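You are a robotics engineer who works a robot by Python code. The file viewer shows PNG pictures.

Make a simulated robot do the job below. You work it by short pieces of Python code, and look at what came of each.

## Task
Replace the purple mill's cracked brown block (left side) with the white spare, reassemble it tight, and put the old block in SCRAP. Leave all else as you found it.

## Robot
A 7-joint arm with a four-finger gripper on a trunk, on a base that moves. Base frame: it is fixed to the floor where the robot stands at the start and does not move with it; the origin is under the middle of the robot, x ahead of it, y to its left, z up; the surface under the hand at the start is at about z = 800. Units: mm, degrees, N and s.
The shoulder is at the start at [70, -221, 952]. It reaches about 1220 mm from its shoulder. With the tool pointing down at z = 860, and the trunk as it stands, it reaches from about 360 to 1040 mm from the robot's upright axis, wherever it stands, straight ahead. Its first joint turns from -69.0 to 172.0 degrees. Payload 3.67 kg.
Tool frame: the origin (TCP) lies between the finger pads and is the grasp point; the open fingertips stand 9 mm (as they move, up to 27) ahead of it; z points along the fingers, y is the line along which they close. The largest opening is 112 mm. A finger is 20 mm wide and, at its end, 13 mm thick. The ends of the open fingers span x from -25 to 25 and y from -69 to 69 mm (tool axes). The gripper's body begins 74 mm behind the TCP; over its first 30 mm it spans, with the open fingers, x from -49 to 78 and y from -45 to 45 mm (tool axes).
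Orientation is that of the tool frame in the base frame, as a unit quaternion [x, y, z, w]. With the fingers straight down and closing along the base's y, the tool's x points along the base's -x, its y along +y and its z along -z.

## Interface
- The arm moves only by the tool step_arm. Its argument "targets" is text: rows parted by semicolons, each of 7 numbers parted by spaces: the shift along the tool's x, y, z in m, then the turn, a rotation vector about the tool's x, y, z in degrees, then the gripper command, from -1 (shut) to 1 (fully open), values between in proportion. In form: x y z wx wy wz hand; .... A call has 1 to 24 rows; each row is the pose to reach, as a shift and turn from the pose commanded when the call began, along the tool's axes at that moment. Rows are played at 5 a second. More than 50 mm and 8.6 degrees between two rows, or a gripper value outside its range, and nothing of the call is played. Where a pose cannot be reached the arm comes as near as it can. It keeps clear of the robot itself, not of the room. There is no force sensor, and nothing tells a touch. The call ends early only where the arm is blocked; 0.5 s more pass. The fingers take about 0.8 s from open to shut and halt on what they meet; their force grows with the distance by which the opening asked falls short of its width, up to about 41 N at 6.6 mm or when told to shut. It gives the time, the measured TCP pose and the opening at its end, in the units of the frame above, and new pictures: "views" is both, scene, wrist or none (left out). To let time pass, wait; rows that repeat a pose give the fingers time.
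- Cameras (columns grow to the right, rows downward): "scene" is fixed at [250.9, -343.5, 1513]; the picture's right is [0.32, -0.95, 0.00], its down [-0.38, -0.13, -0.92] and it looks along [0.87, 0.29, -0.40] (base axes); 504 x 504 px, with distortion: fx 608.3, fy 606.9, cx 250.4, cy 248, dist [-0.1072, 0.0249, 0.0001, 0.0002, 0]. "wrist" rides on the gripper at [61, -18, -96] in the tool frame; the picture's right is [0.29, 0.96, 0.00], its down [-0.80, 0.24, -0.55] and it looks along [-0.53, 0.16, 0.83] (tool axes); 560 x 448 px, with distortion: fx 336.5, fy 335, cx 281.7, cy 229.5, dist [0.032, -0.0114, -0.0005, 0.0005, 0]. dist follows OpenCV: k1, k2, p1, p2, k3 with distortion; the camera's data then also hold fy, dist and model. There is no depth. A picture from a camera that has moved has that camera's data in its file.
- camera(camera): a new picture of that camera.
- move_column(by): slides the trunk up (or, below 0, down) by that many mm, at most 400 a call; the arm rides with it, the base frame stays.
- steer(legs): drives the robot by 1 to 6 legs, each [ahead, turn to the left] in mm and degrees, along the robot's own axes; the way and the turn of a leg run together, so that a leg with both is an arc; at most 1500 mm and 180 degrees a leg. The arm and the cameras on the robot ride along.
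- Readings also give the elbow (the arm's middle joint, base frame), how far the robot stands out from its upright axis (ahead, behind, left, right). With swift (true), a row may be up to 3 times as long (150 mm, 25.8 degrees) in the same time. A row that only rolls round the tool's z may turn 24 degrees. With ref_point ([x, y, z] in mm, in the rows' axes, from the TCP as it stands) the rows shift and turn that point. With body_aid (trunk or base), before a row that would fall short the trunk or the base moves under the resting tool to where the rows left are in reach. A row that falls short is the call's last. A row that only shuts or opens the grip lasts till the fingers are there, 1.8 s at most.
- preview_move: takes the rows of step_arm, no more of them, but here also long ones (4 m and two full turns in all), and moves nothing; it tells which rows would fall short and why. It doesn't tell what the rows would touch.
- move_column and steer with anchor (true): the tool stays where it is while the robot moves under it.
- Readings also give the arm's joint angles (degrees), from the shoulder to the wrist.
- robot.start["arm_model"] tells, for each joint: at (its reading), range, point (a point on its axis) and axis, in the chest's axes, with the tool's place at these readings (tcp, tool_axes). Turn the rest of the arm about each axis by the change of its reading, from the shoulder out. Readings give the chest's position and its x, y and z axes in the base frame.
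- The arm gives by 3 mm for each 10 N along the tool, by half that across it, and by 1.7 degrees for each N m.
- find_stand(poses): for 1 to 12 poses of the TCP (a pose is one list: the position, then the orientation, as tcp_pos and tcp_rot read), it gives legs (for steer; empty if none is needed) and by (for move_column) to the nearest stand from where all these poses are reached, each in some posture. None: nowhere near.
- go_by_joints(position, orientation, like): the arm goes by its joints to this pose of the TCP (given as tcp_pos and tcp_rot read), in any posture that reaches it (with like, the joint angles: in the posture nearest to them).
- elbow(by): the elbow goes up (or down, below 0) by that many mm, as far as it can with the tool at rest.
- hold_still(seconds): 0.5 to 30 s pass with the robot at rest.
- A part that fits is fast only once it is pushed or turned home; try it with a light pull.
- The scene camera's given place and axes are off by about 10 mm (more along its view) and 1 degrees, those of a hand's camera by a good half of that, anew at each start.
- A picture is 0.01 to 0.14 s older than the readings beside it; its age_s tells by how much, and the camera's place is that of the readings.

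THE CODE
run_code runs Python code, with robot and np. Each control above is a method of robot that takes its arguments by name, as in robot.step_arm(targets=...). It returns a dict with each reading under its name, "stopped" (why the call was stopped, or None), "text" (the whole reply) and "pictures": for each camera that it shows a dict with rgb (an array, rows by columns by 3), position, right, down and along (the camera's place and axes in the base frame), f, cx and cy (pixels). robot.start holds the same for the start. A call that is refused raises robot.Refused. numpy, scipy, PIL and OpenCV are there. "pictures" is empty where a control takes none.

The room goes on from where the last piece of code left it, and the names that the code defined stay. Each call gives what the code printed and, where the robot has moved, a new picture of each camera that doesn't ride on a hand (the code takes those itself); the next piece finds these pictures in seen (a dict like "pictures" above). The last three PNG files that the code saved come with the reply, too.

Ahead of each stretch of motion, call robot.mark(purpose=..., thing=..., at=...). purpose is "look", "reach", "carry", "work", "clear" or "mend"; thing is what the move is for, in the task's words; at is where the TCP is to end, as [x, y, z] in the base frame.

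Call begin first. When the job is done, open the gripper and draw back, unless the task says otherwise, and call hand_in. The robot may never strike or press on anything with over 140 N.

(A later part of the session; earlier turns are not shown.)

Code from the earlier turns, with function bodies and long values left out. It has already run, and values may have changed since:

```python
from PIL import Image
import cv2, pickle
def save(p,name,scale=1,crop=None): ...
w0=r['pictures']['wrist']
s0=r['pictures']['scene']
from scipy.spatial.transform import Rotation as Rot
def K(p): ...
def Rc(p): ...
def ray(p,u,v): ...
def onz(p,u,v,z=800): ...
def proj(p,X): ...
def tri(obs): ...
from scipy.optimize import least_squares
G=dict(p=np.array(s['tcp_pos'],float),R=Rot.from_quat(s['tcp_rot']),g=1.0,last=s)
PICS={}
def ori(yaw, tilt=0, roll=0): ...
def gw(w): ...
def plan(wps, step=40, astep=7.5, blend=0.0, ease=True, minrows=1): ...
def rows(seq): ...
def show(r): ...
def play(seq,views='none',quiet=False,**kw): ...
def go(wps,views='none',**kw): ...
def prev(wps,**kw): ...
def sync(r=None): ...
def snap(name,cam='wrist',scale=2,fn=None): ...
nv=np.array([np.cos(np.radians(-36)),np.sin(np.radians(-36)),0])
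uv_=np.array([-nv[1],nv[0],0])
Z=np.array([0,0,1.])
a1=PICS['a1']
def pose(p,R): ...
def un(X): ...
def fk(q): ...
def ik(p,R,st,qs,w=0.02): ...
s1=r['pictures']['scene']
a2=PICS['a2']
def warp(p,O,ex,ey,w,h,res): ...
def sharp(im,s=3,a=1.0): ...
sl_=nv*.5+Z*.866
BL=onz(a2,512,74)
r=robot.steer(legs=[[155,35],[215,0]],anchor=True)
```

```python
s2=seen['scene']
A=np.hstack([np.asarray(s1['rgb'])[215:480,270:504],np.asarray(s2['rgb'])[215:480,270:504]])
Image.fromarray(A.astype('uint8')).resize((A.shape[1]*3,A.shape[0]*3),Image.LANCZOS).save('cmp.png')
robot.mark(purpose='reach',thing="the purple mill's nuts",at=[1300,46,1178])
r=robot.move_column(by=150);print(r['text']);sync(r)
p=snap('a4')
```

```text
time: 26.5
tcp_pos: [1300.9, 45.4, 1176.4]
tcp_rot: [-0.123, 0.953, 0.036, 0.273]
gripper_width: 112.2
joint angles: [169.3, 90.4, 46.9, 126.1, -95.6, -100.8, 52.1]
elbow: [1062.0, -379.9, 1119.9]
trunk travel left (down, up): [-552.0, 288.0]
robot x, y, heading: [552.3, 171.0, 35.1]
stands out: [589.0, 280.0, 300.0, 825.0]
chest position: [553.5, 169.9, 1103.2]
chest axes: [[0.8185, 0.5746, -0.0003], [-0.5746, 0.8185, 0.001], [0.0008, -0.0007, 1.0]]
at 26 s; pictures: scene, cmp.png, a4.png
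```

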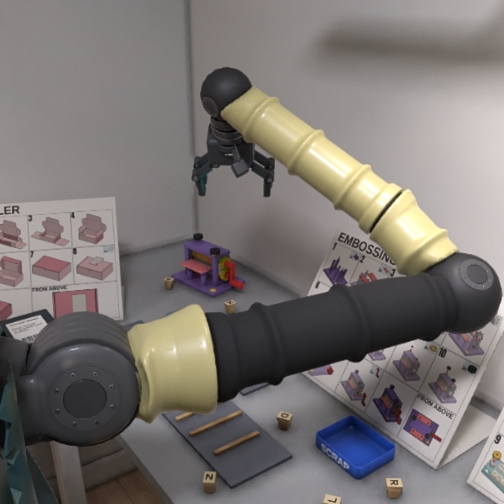

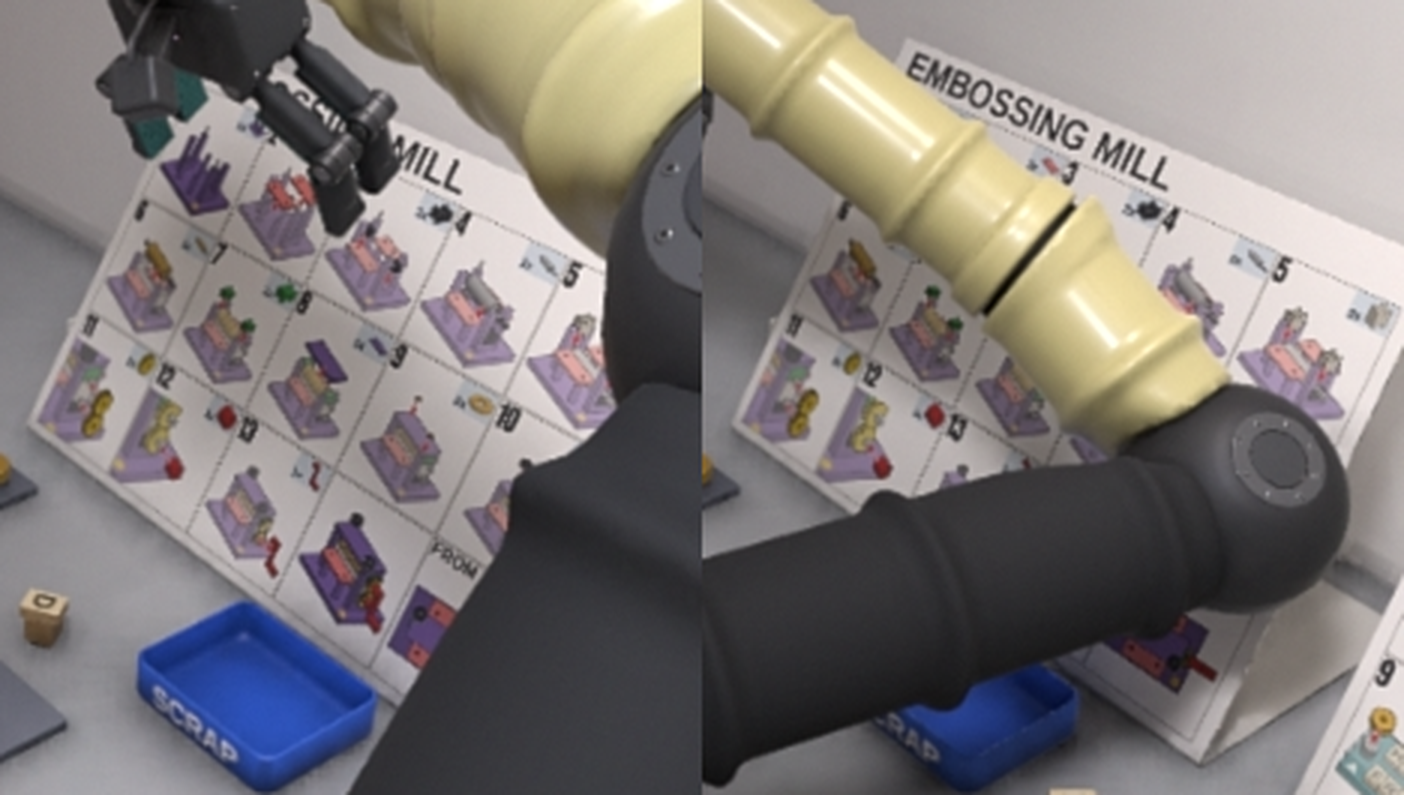

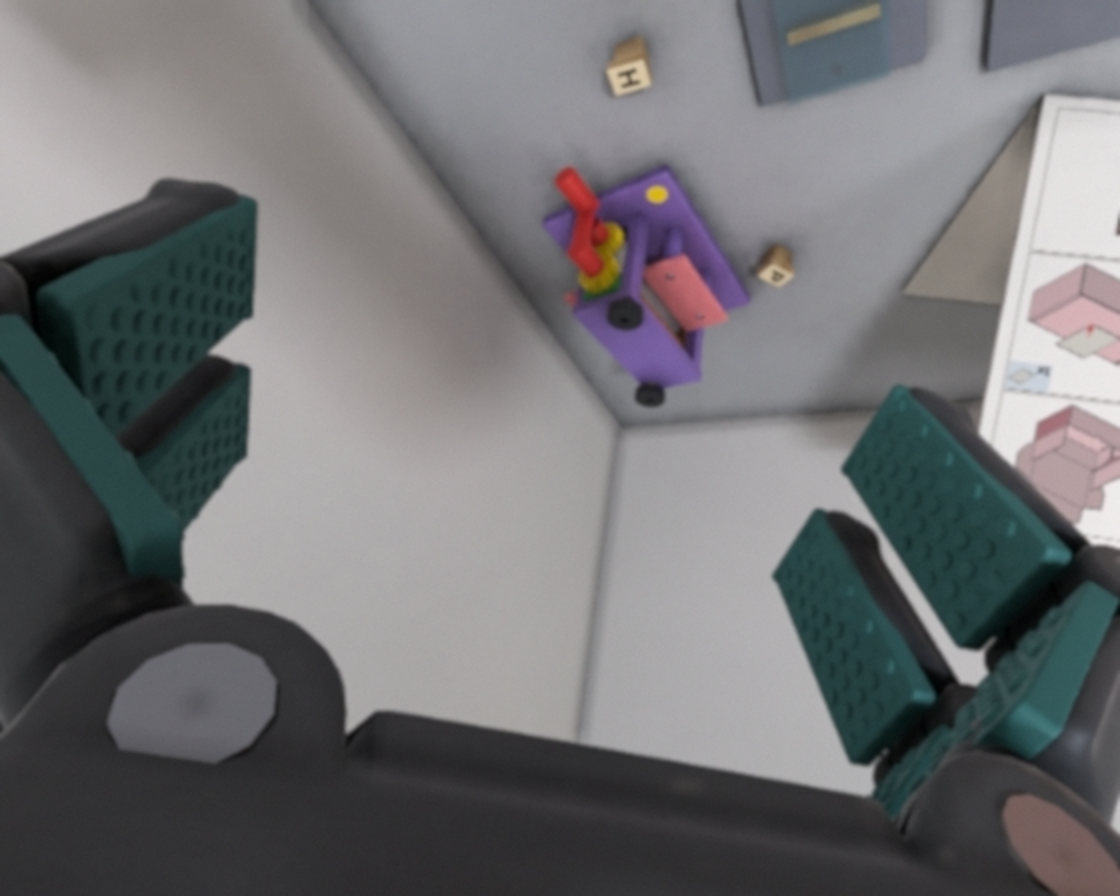

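```python
a3=PICS['a3'];a4=PICS['a4']
def T2(*o): return tri([(PICS[n],u/2,v/2) for n,u,v in o])
for nm,a,b in [('nutR',(594,497),(625,315)),('nutL',(627,554),(650,397)),('dot',(630,355),(657,194)),('H',(594,261),(629,80)),('P',(768,432),(777,274)),('cornerFL',(739,444),(750,300)),('cornerBR',(507,372),(543,222)),('room',(603,533),(621,426)),('plateFL',(684,541),(700,379)),('plateBR',(538,485),(575,315)),('mailer',(1076,287),(1045,96))]:
    print(nm,*T2(('a3',*a),('a4',*b)))
print(onz(a4,906/2,293/2))
ST=(553.5,169.9,35.1,1103)
print(ik((1520,170,1040),ori(25,0),ST,np.array([130,25,-10,70,-10,-55,0.])))
```

```text
nutR [1568.9  202.   906.3] [array([-0.2, -0.1]), array([0.2, 0. ])]
nutL [1657.9  288.5  902.5] [array([0.1, 0. ]), array([-0.1, -0. ])]
dot [1538.4  197.6  810.1] [array([0.2, 0. ]), array([-0.1, -0. ])]
H [1468.4  125.9  818.2] [array([-0.7, -0.2]), array([0.6, 0.1])]
P [1538.1  323.1  820.7] [array([ 0., -0.]), array([-0., -0.])]
cornerFL [1593.6  344.4  801.8] [array([ 0.1, -0. ]), array([-0.1, -0. ])]
cornerBR [1620.7  140.4  808.8] [array([-0.4, -0.1]), array([0.3, 0.1])]
room [1898.8  400.5  792.5] [array([0.5, 0.1]), array([-0.4, -0.1])]
plateFL [1614.7  311.4  893.6] [array([-0.4, -0.1]), array([0.3, 0. ])]
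plateBR [1610.2  179.   892.9] [array([0.2, 0. ]), array([-0.1, -0.1])]
mailer [1343.2  349.6  798.7] [array([ 0.6, -0.1]), array([-0.6,  0.2])]
[1505.2  441.   800. ]
(array([144.5,  22.8, -11. ,  80.6, -13.3, -60.1,  -5.7]), np.float64(0.0018307649802782552), array([1107.8,   34.9, 1470.3]))
at 26 s; pictures: none, as the robot has not moved
```

```python
qa=np.array(G['last']['joint angles']);qb,e,_=ik((1560,200,1040),ori(10,0),ST,np.array([130,25,-10,70,-10,-55,0.]))
Rb=Rot.from_euler('z',ST[2],degrees=True);ob=np.array([ST[0],ST[1],ST[3]])
for t in np.linspace(0,1,9):
    a,b,pts=fk(qa+(qb-qa)*t);print(Rb.apply(a)+ob,Rb.apply(pts[3])+ob,Rb.apply(b[:,2])*100)
print(qb)
```

```text
[1300.6   46.4 1177.6] [1060.5 -379.8 1121.5] [ 51.5  13.8 -84.6]
[1318.    81.2 1134.7] [1074.2 -358.9 1192. ] [ 29.6   9.1 -95.1]
[1333.5  104.7 1094. ] [1088.6 -324.4 1256.8] [  8.7   3.5 -99.6]
[1351.9  119.9 1059.2] [1102.7 -277.6 1314. ] [ -8.5  -0.4 -99.6]
[1376.9  130.3 1032.3] [1115.6 -219.9 1361.9] [-20.1  -1.8 -97.9]
[1411.1  139.  1014.8] [1126.1 -153.4 1399.2] [-25.   -1.1 -96.8]
[1454.7  149.7 1008.7] [1132.9  -80.2 1425.1] [-22.9   0.1 -97.3]
[1505.8  167.6 1016.6] [1134.9   -2.3 1439.4] [-14.2   0.6 -99. ]
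[1560.  200. 1040.] [1130.9   77.7 1442.1] [   0.    0. -100.]
[138.3  20.2 -11.4  71.5  -7.8 -63.7   6.5]
at 26 s; pictures: none, as the robot has not moved
```

```python
robot.mark(purpose='reach',thing="the purple mill's nuts",at=[1560,200,1040])
r=robot.go_by_joints(position=[1560,200,1040],orientation=[float(x) for x in ori(10).as_quat()],like=[float(x) for x in qb]);print(r['text'])
G['last']=r;G['p']=np.array([1560,200,1040.]);G['R']=ori(10)
p=snap('b1')
```

```text
time: 32.4
tcp_pos: [1559.1, 199.3, 1040.1]
tcp_rot: [-0.087, 0.996, 0.001, -0.003]
gripper_width: 112.2
joint angles: [138.2, 20.1, -11.5, 71.4, -7.4, -64.0, 6.2]
elbow: [1131.5, 78.0, 1443.4]
trunk travel left (down, up): [-552.0, 288.0]
robot x, y, heading: [552.3, 171.0, 35.1]
stands out: [903.0, 280.0, 300.0, 635.0]
chest position: [553.2, 170.3, 1102.9]
chest axes: [[0.8184, 0.5746, -0.0002], [-0.5746, 0.8184, 0.0006], [0.0005, -0.0003, 1.0]]
at 32 s; pictures: scene, b1.png
```

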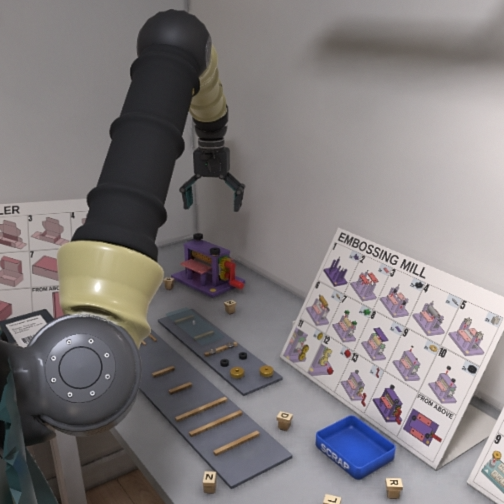

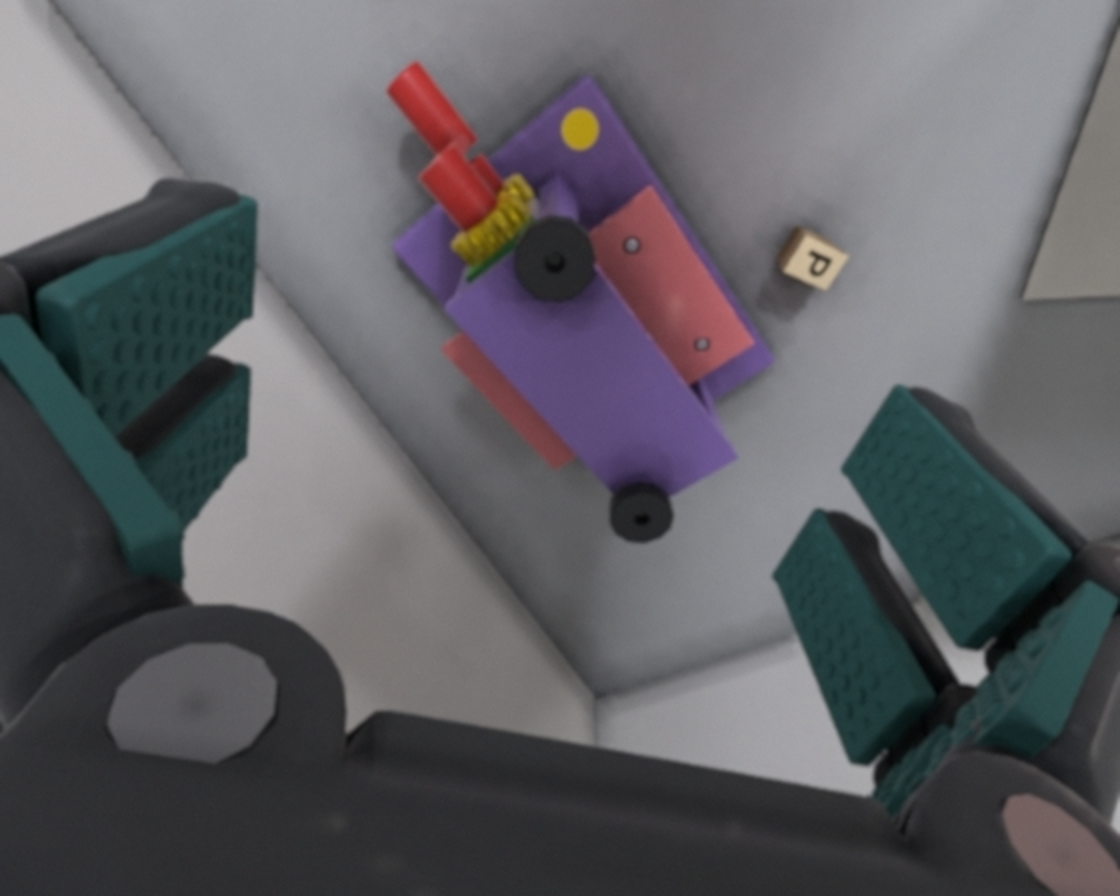

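```python
PICS['w0']=w0;PICS['s0']=s0;PICS['s3']=seen['scene']
# mask of the open gripper in the wrist picture
gm=np.zeros((448,560),'uint8')
cv2.fillPoly(gm,[np.array([(0,125),(80,88),(130,98),(127,230),(95,270),(95,300),(170,330),(190,353),(436,396),(385,285),(420,232),(448,190),(490,205),(560,270),(560,448),(0,448)])],1)
def plane(p,z=802,res=0.7,u0=-300,u1=1500,n0=100,n1=1400):
    us=np.arange(u1,u0,-1/res);ns=np.arange(n1,n0,-1/res)
    X=us[None,:,None]*uv_+ns[:,None,None]*nv+z*Z
    c=(X-p['position'])@Rc(p);ok=(c[...,2]>50)&(np.abs(c[...,0]/c[...,2])<0.9)&(np.abs(c[...,1]/c[...,2])<0.8)
    uv=proj(p,X.reshape(-1,3)).reshape(len(ns),len(us),2).astype('float32')
    im=np.asarray(p['rgb']).astype('uint8');m=np.ones(im.shape[:2],'uint8')
    if im.shape[0]==448: m=1-gm
    return cv2.remap(im,uv[...,0],uv[...,1],cv2.INTER_LINEAR),(cv2.remap(m,uv[...,0],uv[...,1],cv2.INTER_NEAREST)>0)&ok
M=None
for n in ['s0','s3','a4','a3','b1','a1','w0']:
    im,m=plane(PICS[n])
    if M is None: M=np.zeros_like(im)
    if n=='s3': continue
    M[m]=im[m]
Image.fromarray(M).save('mos.png')
save(PICS['s0'],'z.png',6,(150,290,310,410))
```

```text
at 32 s; pictures: mos.png, z.png
```

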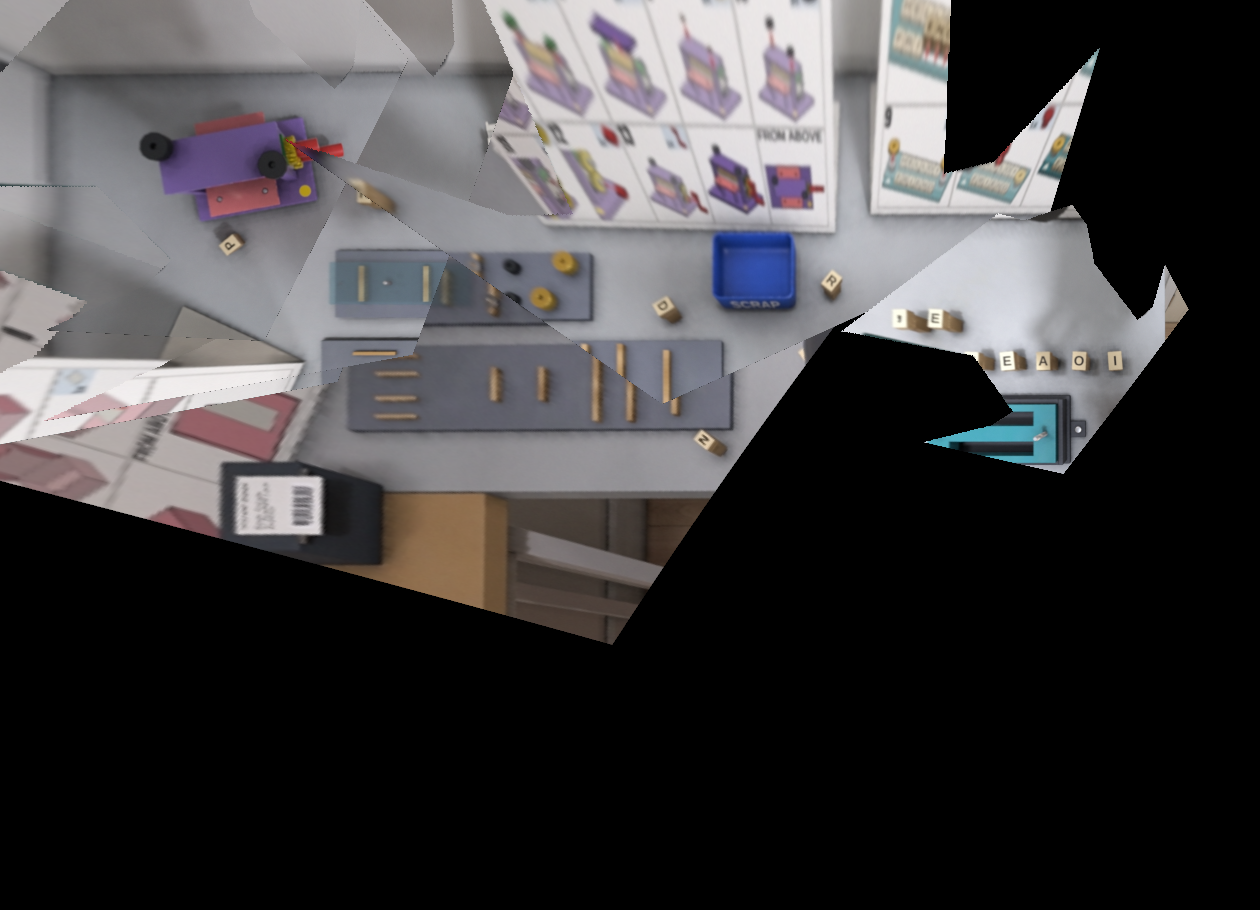

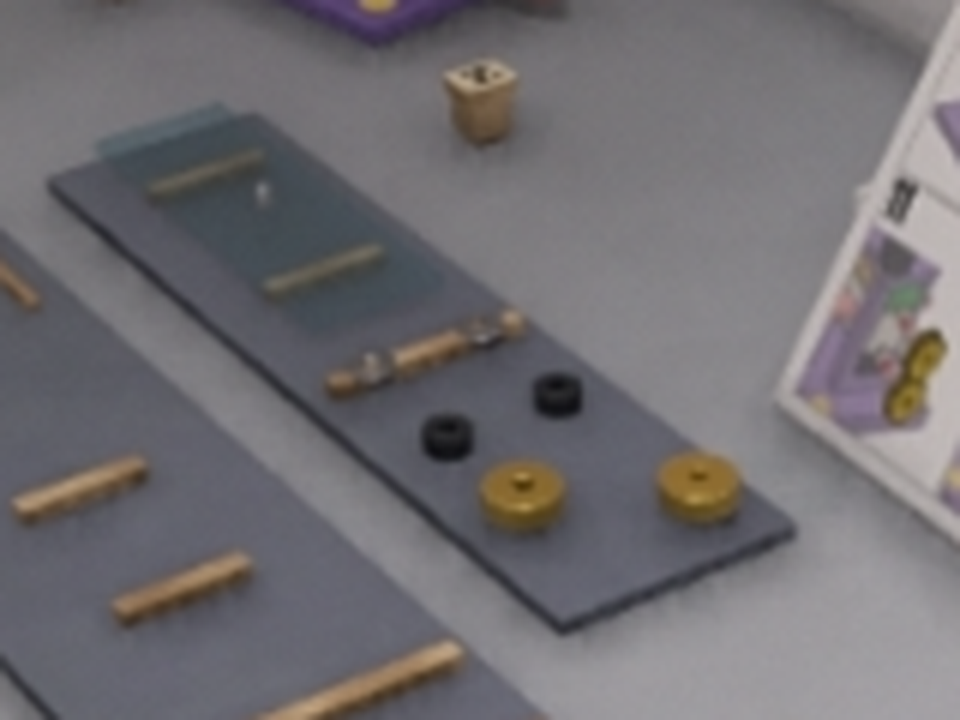

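```python
robot.mark(purpose='reach',thing="the mill's left nut",at=[1660,292,965])
r=go([((1622,272,995),ori(-52),gw(84))]);p=snap('b2')
r=go([((1660,292,965),ori(-125),gw(50))]);p=snap('b3')
```

```text
t 35.0 tcp [1621.8, 273.2, 994.6] cmd [1622.  272.  995.] dR [ 0.3  0.3 -0.2] w 84.0 stop None
   q [123.1, 12.1, -20.2, 53.8, 11.3, -69.8, 62.0] elb [1167.1, 186.0, 1352.2]
t 38.1 tcp [1661.6, 291.2, 964.0] cmd [1660.  292.  965.] dR [ 0.  -0.3  0.1] w 49.4 stop None
   q [112.7, 9.5, -31.4, 40.5, 25.8, -76.1, 131.9] elb [1190.9, 221.5, 1272.6]
at 38 s; pictures: scene, b2.png, b3.png
```

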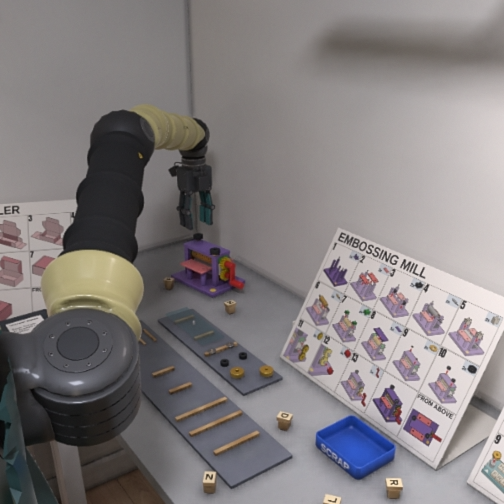

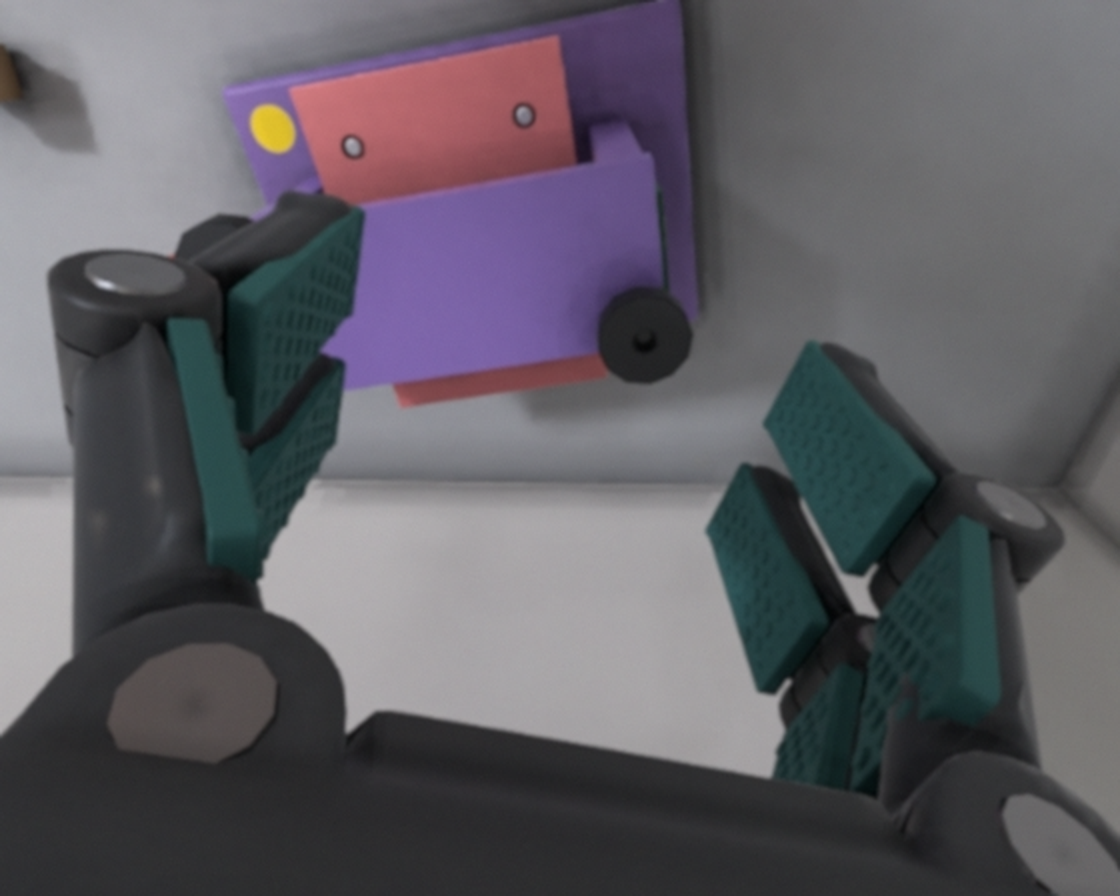

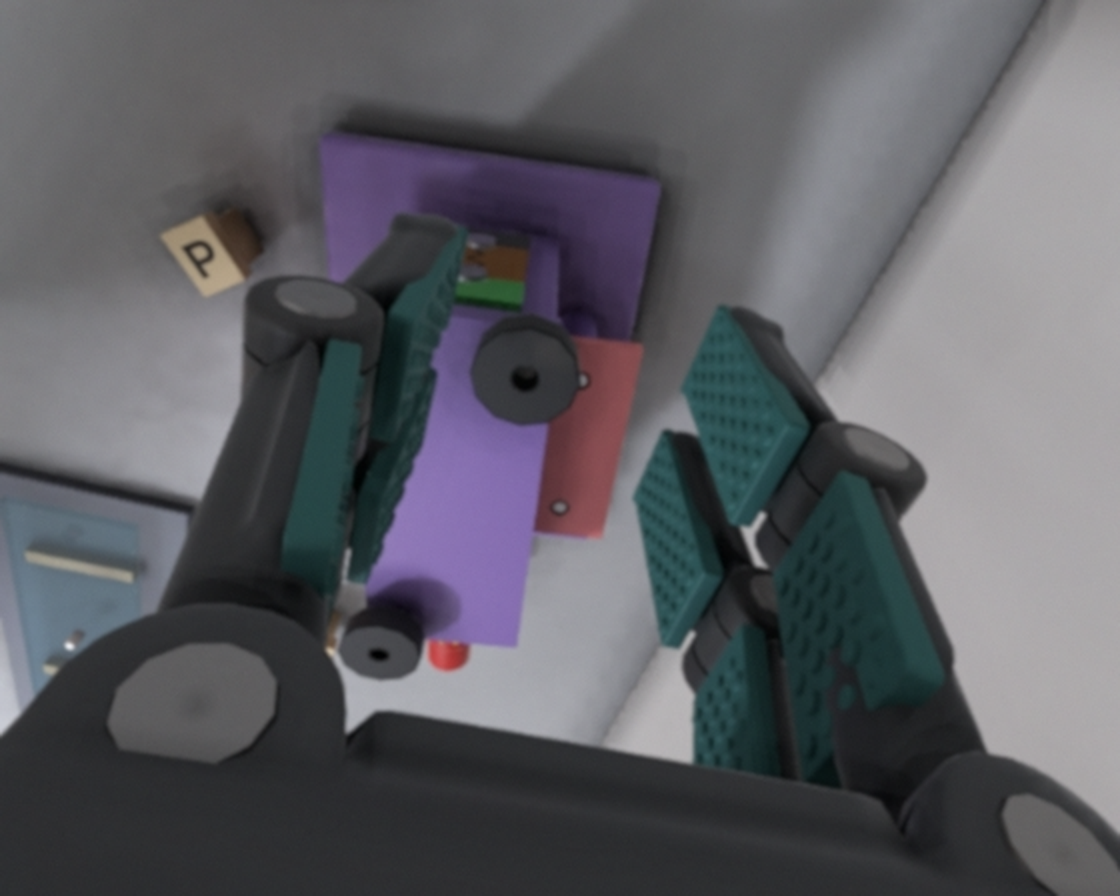

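```python
OBS={}
def add(pic,d,s=2,x0=0,y0=0):
    for k,(u,v) in d.items(): OBS[(pic,k)]=(x0+(u+.5)/s-.5,y0+(v+.5)/s-.5)
add('a3',dict(dot=(630,355),H=(594,261),P=(768,432),bFL=(739,441),bBR=(507,372),bFR=(642,335),pFL=(684,541),pBR=(538,485),tFR=(664,424),tFL=(712,480)))
add('a4',dict(dot=(657,194),H=(629,80),P=(777,274),bFL=(750,299),bBR=(543,222),bFR=(668,170),pFL=(700,379),pBR=(575,315),tFR=(684,255),tFL=(728,320)))
add('b1',dict(dot=(580,129),pinFR=(631,245),pinFL=(702,344),nL=(642,519),nR=(555,263),bFL=(773,355),bFR=(587,77),bBR=(393,245),pFL=(737,457),pBR=(446,305),tBL=(556,468),tBR=(443,349),tFR=(652,186),tFL=(755,341),P=(817,263)))
add('b2',dict(dot=(272,129),pinFR=(352,147),pinFL=(524,115),nL=(645,341),bBL=(697,315),bFR=(224,90),pFL=(652,155),tBR=(401,406),tFR=(290,88),tFL=(559,36)))
add('b3',dict(nL=(525,378),nR=(379,654),bFL=(322,137),bBL=(660,183),pBR=(517,645),tBL=(642,345),tBR=(603,537),P=(203,254)))
# nominal mount
def mount(p):
    Rt=Rot.from_quat(p['rot']);return Rt.inv().apply(p['position']-p['tcp']),Rt.inv()*Rot.from_matrix(Rc(p))
for n in ['a1','a3','b1','b2','b3']:
    t,R=mount(PICS[n]);print(n,np.round(t,2),np.round(R.as_rotvec(degrees=True),2))
T0=np.mean([mount(PICS[n])[0] for n in ['a1','a2','a3','a4','b1','b2','b3']],0);R0=Rot.concatenate([mount(PICS[n])[1] for n in ['a1','a2','a3','a4','b1','b2','b3']]).mean()
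def tool_meas(p):
    # tool pose from the camera's stated pose (finer than the rounded quaternion)
    R=Rot.from_matrix(Rc(p))*R0.inv();return np.array(p['position'])-R.apply(T0),R
HE=np.zeros(6);DP={};PTS={}
def tool_of(n,dp=None):
    t,R=tool_meas(PICS[n]);d=DP.get(n,np.zeros(6)) if dp is None else dp
    return t+d[:3],Rot.from_rotvec(d[3:],degrees=True)*R
def cam_from_tool(t,R,he=None):
    he=HE if he is None else he
    Rm=(R*R0*Rot.from_rotvec(he[3:],degrees=True)).as_matrix()
    return dict(position=t+R.apply(T0+he[:3]),right=Rm[:,0],down=Rm[:,1],along=Rm[:,2],f=336.5,fy=335.,cx=281.7,cy=229.5,dist=w0['dist'])
def C(n,he=None,dp=None):
    c=cam_from_tool(*tool_of(n,dp),he);c['rgb']=PICS[n]['rgb'];return c
def bundle(extra=None,verbose=True):
    global HE
    pics=sorted({k[0] for k in OBS});names=sorted({k[1] for k in OBS if sum(1 for j in OBS if j[1]==k[1])>1})
    for k in names:
        if k not in PTS: PTS[k]=tri([(C(p),*OBS[(p,k)]) for p in pics if (p,k) in OBS])[0]
    x0=np.r_[HE,np.concatenate([DP.get(p,np.zeros(6)) for p in pics]),np.concatenate([PTS[k] for k in names])]
    idx={p:[k for k in names if (p,k) in OBS] for p in pics}
    def f(x,det=False):
        he=x[:6];dp=x[6:6+6*len(pics)].reshape(-1,6);X=dict(zip(names,x[6+6*len(pics):].reshape(-1,3)))
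        r=[he[:3]/5,he[3:]/.6,(dp[:,:3]/.7).ravel(),(dp[:,3:]/.2).ravel()];D={}
        for p,d in zip(pics,dp):
            if not idx[p]: continue
            e=proj(C(p,he,d),[X[k] for k in idx[p]])-np.array([OBS[(p,k)] for k in idx[p]]);r.append(e.ravel()/.45);D[p]=dict(zip(idx[p],e))
        if extra: r.append(extra(he,X))
        return D if det else np.concatenate(r)
    r=least_squares(f,x0,loss='soft_l1',f_scale=2.0);x=r.x;HE=x[:6].copy()
    for p,d in zip(pics,x[6:6+6*len(pics)].reshape(-1,6)): DP[p]=d.copy()
    for k,X in zip(names,x[6+6*len(pics):].reshape(-1,3)): PTS[k]=X.copy()
    sd=np.sqrt(np.diag(np.linalg.inv(r.jac.T@r.jac)))
    print('HE',np.round(HE,2).tolist(),'sd',np.round(sd[:6],2).tolist(),'cost',r.cost)
    if verbose:
        for p in pics: print(p,np.round(DP[p],2).tolist())
        for k in names: print(k,PTS[k])
    for p,d in f(x,True).items():
        for k,e in d.items():
            if np.abs(e).max()>0.9: print('  res',p,k,e)
bundle()
```

```text
a1 [ 61.5 -17.9 -95.8] [-28.9 -21.5  71. ]
a3 [ 61.5 -18.4 -96.7] [-28.9 -21.4  71.1]
b1 [ 59.2 -17.5 -95.9] [-28.9 -21.4  70.9]
b2 [ 61.4 -18.6 -96.6] [-28.9 -21.4  71.2]
b3 [ 60.8 -19.4 -96.6] [-28.9 -21.5  70.9]
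HE [-0.68, 1.83, -3.3, -0.12, -0.31, 0.54] sd [1.49, 1.07, 3.64, 0.23, 0.2, 0.29] cost 34.51083129715433
a3 [-0.16, -0.33, 0.12, 0.1, 0.03, 0.14]
a4 [0.11, 0.22, -0.29, -0.02, 0.05, 0.06]
b1 [-0.33, 0.35, 0.15, -0.13, 0.06, 0.0]
b2 [0.39, -0.65, -0.07, -0.08, -0.22, -0.17]
b3 [-0.01, 0.36, 0.09, 0.14, 0.13, -0.03]
H [1467.3  127.5  822.1]
P [1538.2  323.2  826.6]
bBL [1696.1  291.8  813. ]
bBR [1623.2  142.1  809.9]
bFL [1590.3  342.   808.3]
bFR [1519.   194.1  810. ]
dot [1538.1  199.6  813.7]
nL [1648.4  283.   916.3]
nR [1566.8  202.7  915.6]
pBR [1603.5  175.5  899.9]
pFL [1611.7  310.1  900.1]
pinFL [1586.5  284.2  860.1]
pinFR [1561.9  234.4  860.2]
tBL [1675.9  255.5  858.9]
tBR [1639.5  181.3  860. ]
tFL [1576.1  305.1  859.8]
tFR [1539.   230.5  857. ]
  res a3 tFR [-0.9  0.8]
  res a4 pBR [-0.5 -1.2]
  res a4 pFL [ 1.  -0.1]
  res b1 tFL [-0.5  1.4]
at 38 s; pictures: none, as the robot has not moved
```

```python
from PIL import ImageDraw
def zoom(n,box,s,fn,gamma=1.0,pts=None,lines=None,grid=True,sh=0):
    im=np.asarray(PICS[n]['rgb']).astype('uint8')
    if gamma!=1: im=(255*(im/255.)**gamma).astype('uint8')
    x0,y0,x1,y1=box
    im=Image.fromarray(im).crop(box).resize(((x1-x0)*s,(y1-y0)*s),Image.BICUBIC)
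    if sh: im=Image.fromarray(sharp(np.array(im),s*1.0,sh))
    d=ImageDraw.Draw(im)
    f=lambda u,v:((u-x0+.5)*s-.5,(v-y0+.5)*s-.5)
    if pts is not None:
        for u,v in pts:
            a,b=f(u,v);d.line([a-4,b,a+4,b],fill=(255,255,0));d.line([a,b-4,a,b+4],fill=(255,255,0))
    for L in lines or []:
        d.line([f(*q) for q in L],fill=(0,255,255))
    if fn: im.save(fn)
    return im
def pair(ims,fn):
    W=sum(i.width for i in ims);H=max(i.height for i in ims);o=Image.new('RGB',(W,H));x=0
    for i in ims: o.paste(i,(x,0));x+=i.width
    o.save(fn)
pair([zoom('a3',(40,80,140,250),6,None,.6),zoom('a3',(375,180,475,350),6,None,.6)],'f1.png')
pair([zoom('b2',(105,85,205,255),6,None,.6),zoom('b2',(340,160,440,330),6,None,.6)],'f2.png')
pair([zoom('b3',(160,95,260,265),6,None,.6),zoom('b3',(305,140,405,310),6,None,.6)],'f3.png')
for n in ['a1','a3','b1','b2','b3']:
    t,R=tool_meas(PICS[n]);p=PICS[n];print(n,t-p['cmd'][0],p['tcp']-p['cmd'][0],(R*Rot.from_quat(p['cmd'][1]).inv()).as_rotvec(degrees=True))
```

```text
a1 [0.1 0.4 0.7] [0.  0.  1.6] [ 0.1  0.2 -0.1]
a3 [-0.3  1.2 -1.9] [ 0.2  1.4 -1.7] [-0.3  0.2 -0.3]
b1 [ 0.4  0.6 -0.6] [-0.9 -0.7  0.1] [0.1 0.4 0.1]
b2 [-0.8  1.4 -0.3] [-0.2  1.2 -0.4] [0.1 0.4 0. ]
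b3 [ 0.6 -0.4 -0.9] [ 1.6 -0.8 -1. ] [-0.2  0.2  0. ]
at 38 s; pictures: f1.png, f2.png, f3.png
```

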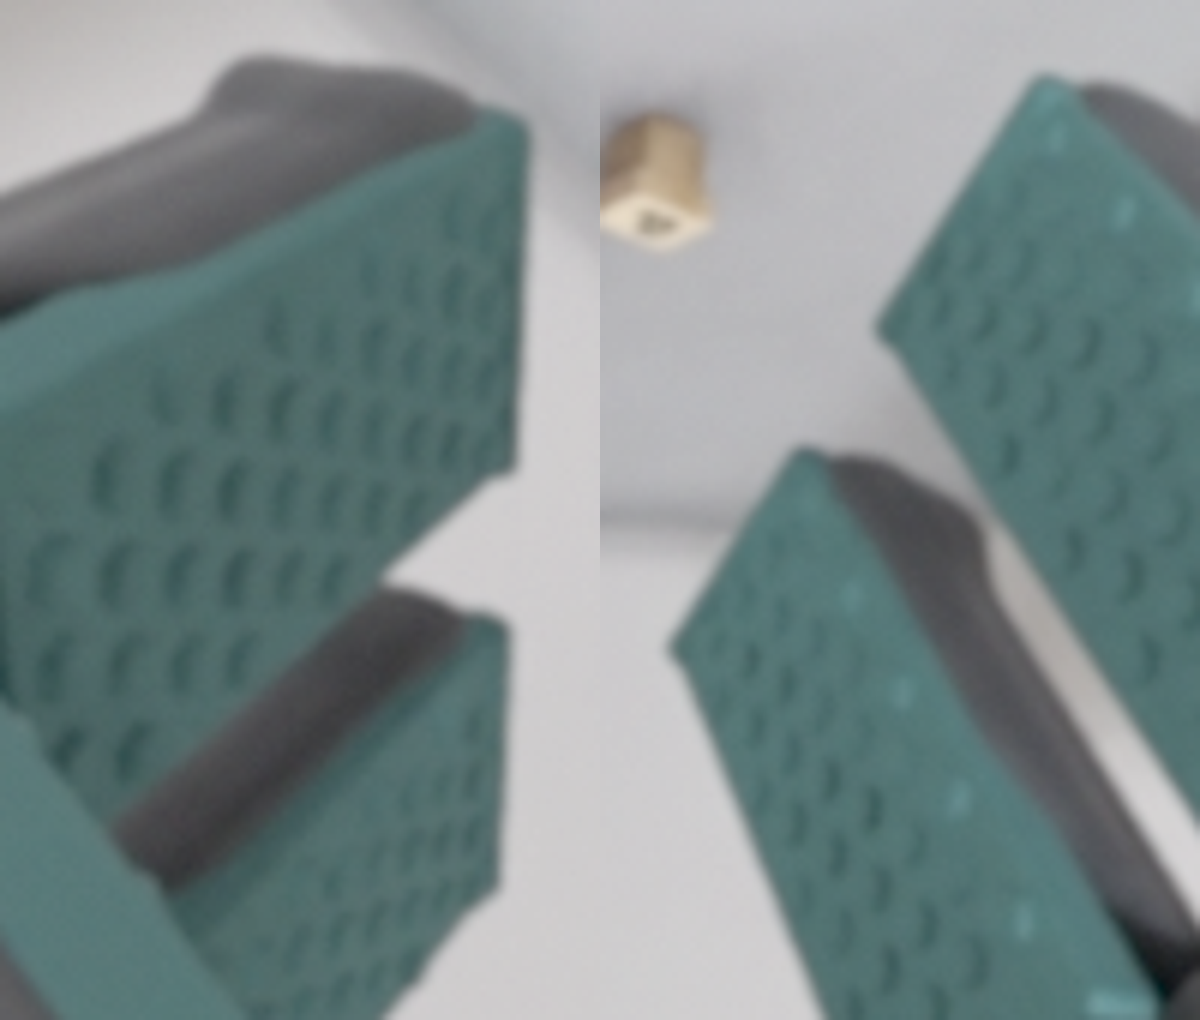

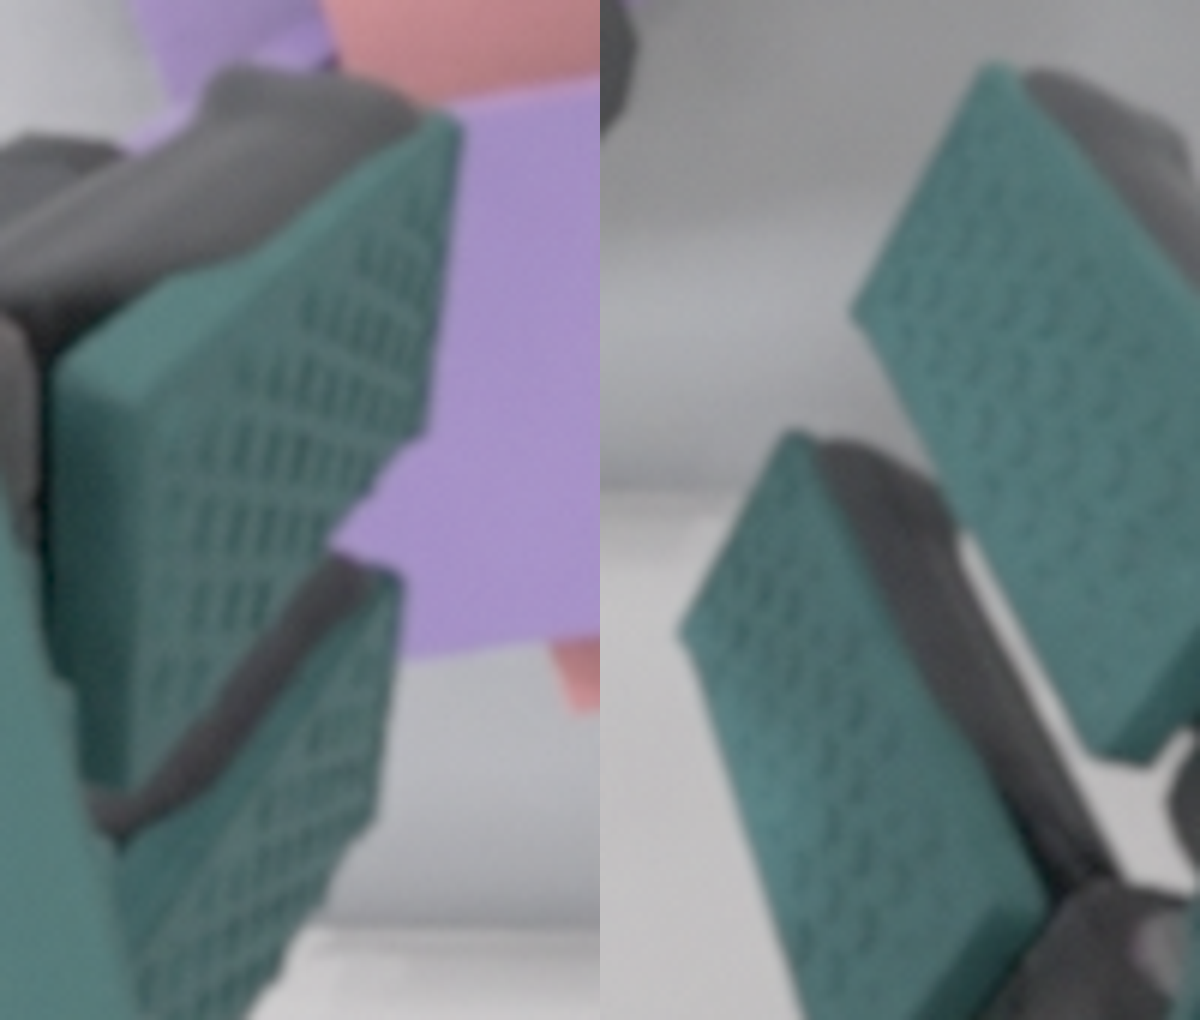

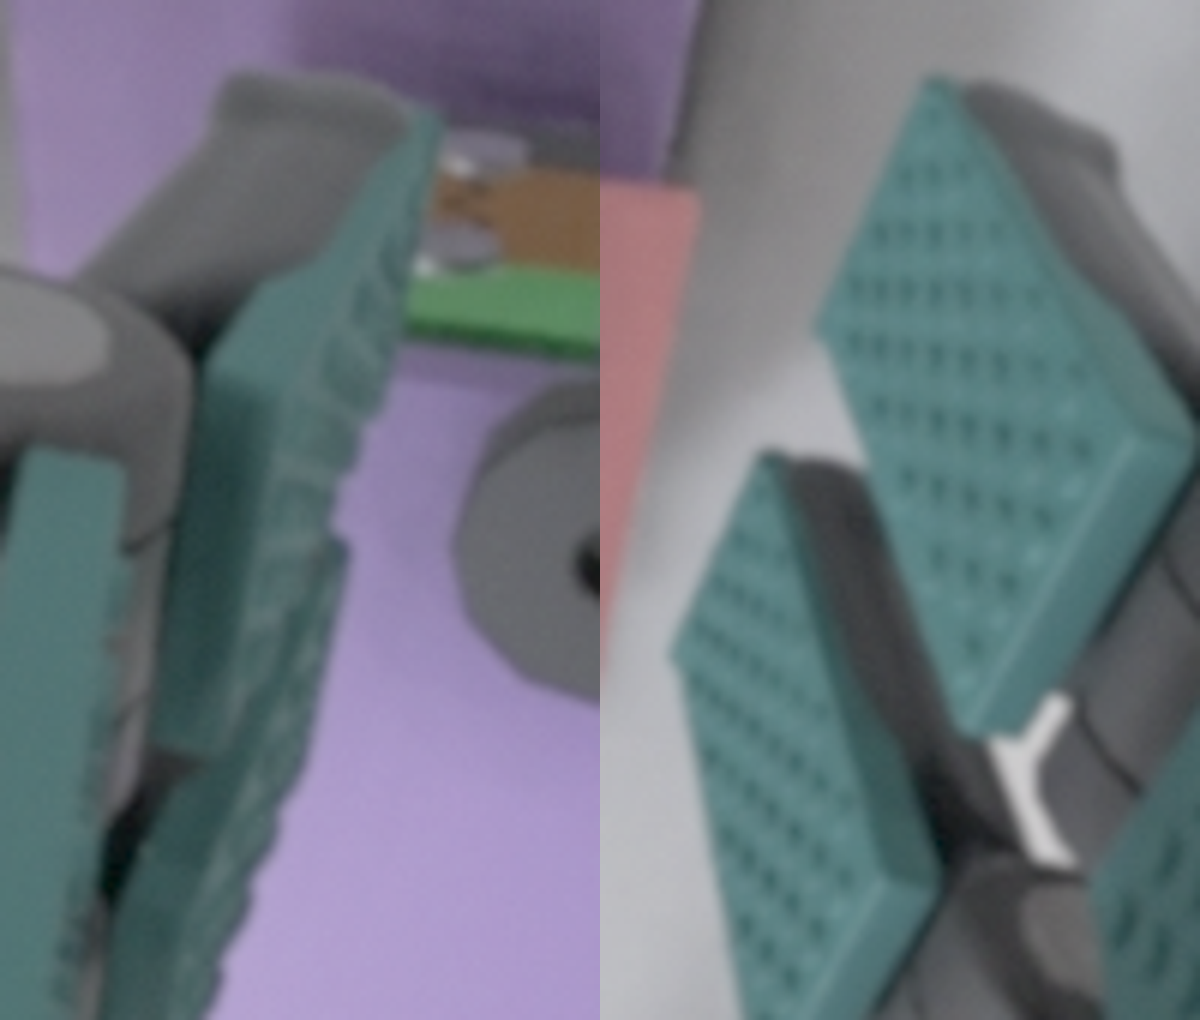

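```python
def px(u,v,s,x0,y0): return (x0+(u+.5)/s-.5,y0+(v+.5)/s-.5)
FP={'a3':([px(*q,6,40,80) for q in[(531,119),(516,470),(511,620),(499,887)]],[px(q[0]-600,q[1],6,375,180) for q in[(1041,68),(873,328),(799,441),(667,648)]]),
'b2':([px(*q,6,105,85) for q in[(466,117),(427,432),(407,572),(376,822)]],[px(q[0]-600,q[1],6,340,160) for q in[(988,56),(848,312),(790,426),(675,634)]]),
'b3':([px(*q,6,160,95) for q in[(446,110),(385,408),(353,540),(305,775)]],[px(q[0]-600,q[1],6,305,140) for q in[(931,70),(812,327),(764,446),(668,655)]])}
I3=Rot.identity()
def tcam(he=None): return cam_from_tool(np.zeros(3),I3,he)
def fres(he,x):
    c=tcam(he);xo,xi,dy=x[:3];r=[]
    for j,n in enumerate(FP):
        w=PICS[n]['w']/2+dy
        for sg,P in zip((-1,1),FP[n]):
            r.append((proj(c,[[xx,sg*w,x[3+j]] for xx in(xo,xi,-xi,-xo)])-np.array(P)).ravel())
    return np.concatenate(r)
r=least_squares(lambda x:np.r_[fres(x[:6],x[6:])/.4,(x[3:6]-HE[3:])/.25,(x[9]-9)/.5,x[8]/.5],np.r_[HE,24,5,0,9,17,24])
print(np.round(r.x,2).tolist(),np.round(np.sqrt(np.diag(np.linalg.inv(r.jac.T@r.jac))),2).tolist());print(fres(r.x[:6],r.x[6:]))
```

```text
[1.68, 0.36, -5.08, -0.17, -0.07, 0.23, 25.19, 5.03, 0.56, 9.0, 19.83, 26.09] [0.37, 0.41, 0.62, 0.17, 0.16, 0.05, 0.09, 0.05, 0.12, 0.5, 0.53, 0.55]
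[-0.2 -0.7  0.2 -0.3  0.   0.1  0.2  0.2  0.2 -0.1  0.1 -0.   0.1  0.3  0.1 -0.1 -0.  -0.2 -0.1  0.4  0.3  0.3  0.2 -0.1 -0.  -0.1 -0.   0.2 -0.6
  0.2  0.1 -0.3 -0.3  0.8 -0.5  0.3  0.3 -0.   0.  -0.5 -0.1 -0.3  0.2  0.4 -0.4 -0.1  0.2 -0.2]
at 38 s; pictures: none, as the robot has not moved
```

```python
xf=r.x.copy()
rr=least_squares(lambda x:np.r_[fres(x[:6],x[6:])/.5,(x[3:6]-xf[3:6])/1.0,(x[9]-9)/.5,x[8]/.5],xf)
Cov=np.linalg.inv(rr.jac.T@rr.jac)[:6,:6]+np.diag([.2,.2,.2,.02,.02,.1])**2;Lh=np.linalg.cholesky(np.linalg.inv(Cov)).T;he_f=rr.x[:6].copy()
FEX=lambda he,X:Lh@(he-he_f)
def tool_meas(p):
    R=Rot.from_matrix(Rc(p))*R0.inv();t=np.array(p['position'])-R.apply(T0)
    return .5*t+.5*p['tcp'],Rot.concatenate([R,Rot.from_quat(p['rot'])]).mean()
bundle(FEX)
cf=least_squares(lambda x:[np.hypot(y-x[0],z-x[1])-x[2] for y,z in[(56.1,9),(42,19.83),(24.7,26.09)]],[10,-40,66]).x;print(cf)
def tip(w): return cf[1]+np.sqrt(cf[2]**2-(w/2-cf[0])**2)
print([(w,round(tip(w),1)) for w in(0,10,14,20,26,35,45,60)])
for a,b in[('bFL','bFR'),('bBL','bBR'),('tBL','tBR'),('tFL','tFR'),('pinFL','pinFR'),('nL','nR'),('bBL','bFL'),('bBR','bFR')]:
    d=PTS[a]-PTS[b];print(a,b,np.hypot(*d[:2]),np.degrees(np.arctan2(d[1],d[0])))
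print(tool_of('b3')[0],tool_of('b3')[0]-G['p'])
zoom('b3',(215,105,325,225),8,'z.png',.6)
zoom('a3',(240,155,380,295),7,'z2.png',.7)
```

```text
HE [1.85, 0.39, -4.66, -0.37, -0.12, 0.25] sd [0.44, 0.4, 0.65, 0.16, 0.12, 0.1] cost 38.84822970756296
a3 [-0.19, -0.72, 0.04, 0.04, 0.09, 0.06]
a4 [0.07, 0.13, -0.09, 0.03, -0.01, 0.08]
b1 [0.07, 0.99, -0.09, -0.08, -0.03, 0.02]
b2 [0.79, -0.5, 0.14, -0.06, -0.22, -0.26]
b3 [-0.72, 0.18, 0.0, 0.09, 0.14, -0.1]
H [1466.9  126.5  821.5]
P [1536.9  323.6  826. ]
bBL [1696.4  292.7  812.5]
bBR [1623.2  141.7  810.1]
bFL [1589.5  342.9  807.7]
bFR [1518.3  193.4  809.8]
dot [1537.5  199.   813.5]
nL [1648.2  283.8  916. ]
nR [1565.8  202.1  915.6]
pBR [1603.1  175.   900.2]
pFL [1610.8  310.9  900. ]
pinFL [1585.6  284.6  859.8]
pinFR [1561.   234.1  859.8]
tBL [1676.1  256.2  858.8]
tBR [1639.7  181.   860. ]
tFL [1575.   305.6  859.5]
tFR [1538.   230.1  856.8]
  res a3 tFR [-1.   0.7]
  res a4 pBR [-0.9 -1.2]
  res a4 pFL [ 1. -0.]
  res b1 tFL [-0.6  1.3]
[ 13.5 -31.8  59. ]
[(0, np.float64(25.6)), (10, np.float64(26.5)), (14, np.float64(26.8)), (20, np.float64(27.1)), (26, np.float64(27.2)), (35, np.float64(27.0)), (45, np.float64(26.5)), (60, np.float64(24.8))]
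bFL bFR 165.58529641194377 64.53468500080027
bBL bBR 167.7790716468694 64.14322896434426
tBL tBR 83.55913206644495 64.11978898090315
tFL tFR 84.04570104781295 63.83478588838284
pinFL pinFR 56.118068621082955 64.05649027080996
nL nR 116.05090033725934 44.78206569629243
bBL bFL 118.10002852761282 -25.17066743996719
bBR bFR 116.96288256866163 -26.24055867494916
[1660.4  291.6  964. ] [ 0.4 -0.4 -1. ]
at 38 s; pictures: z.png, z2.png
```

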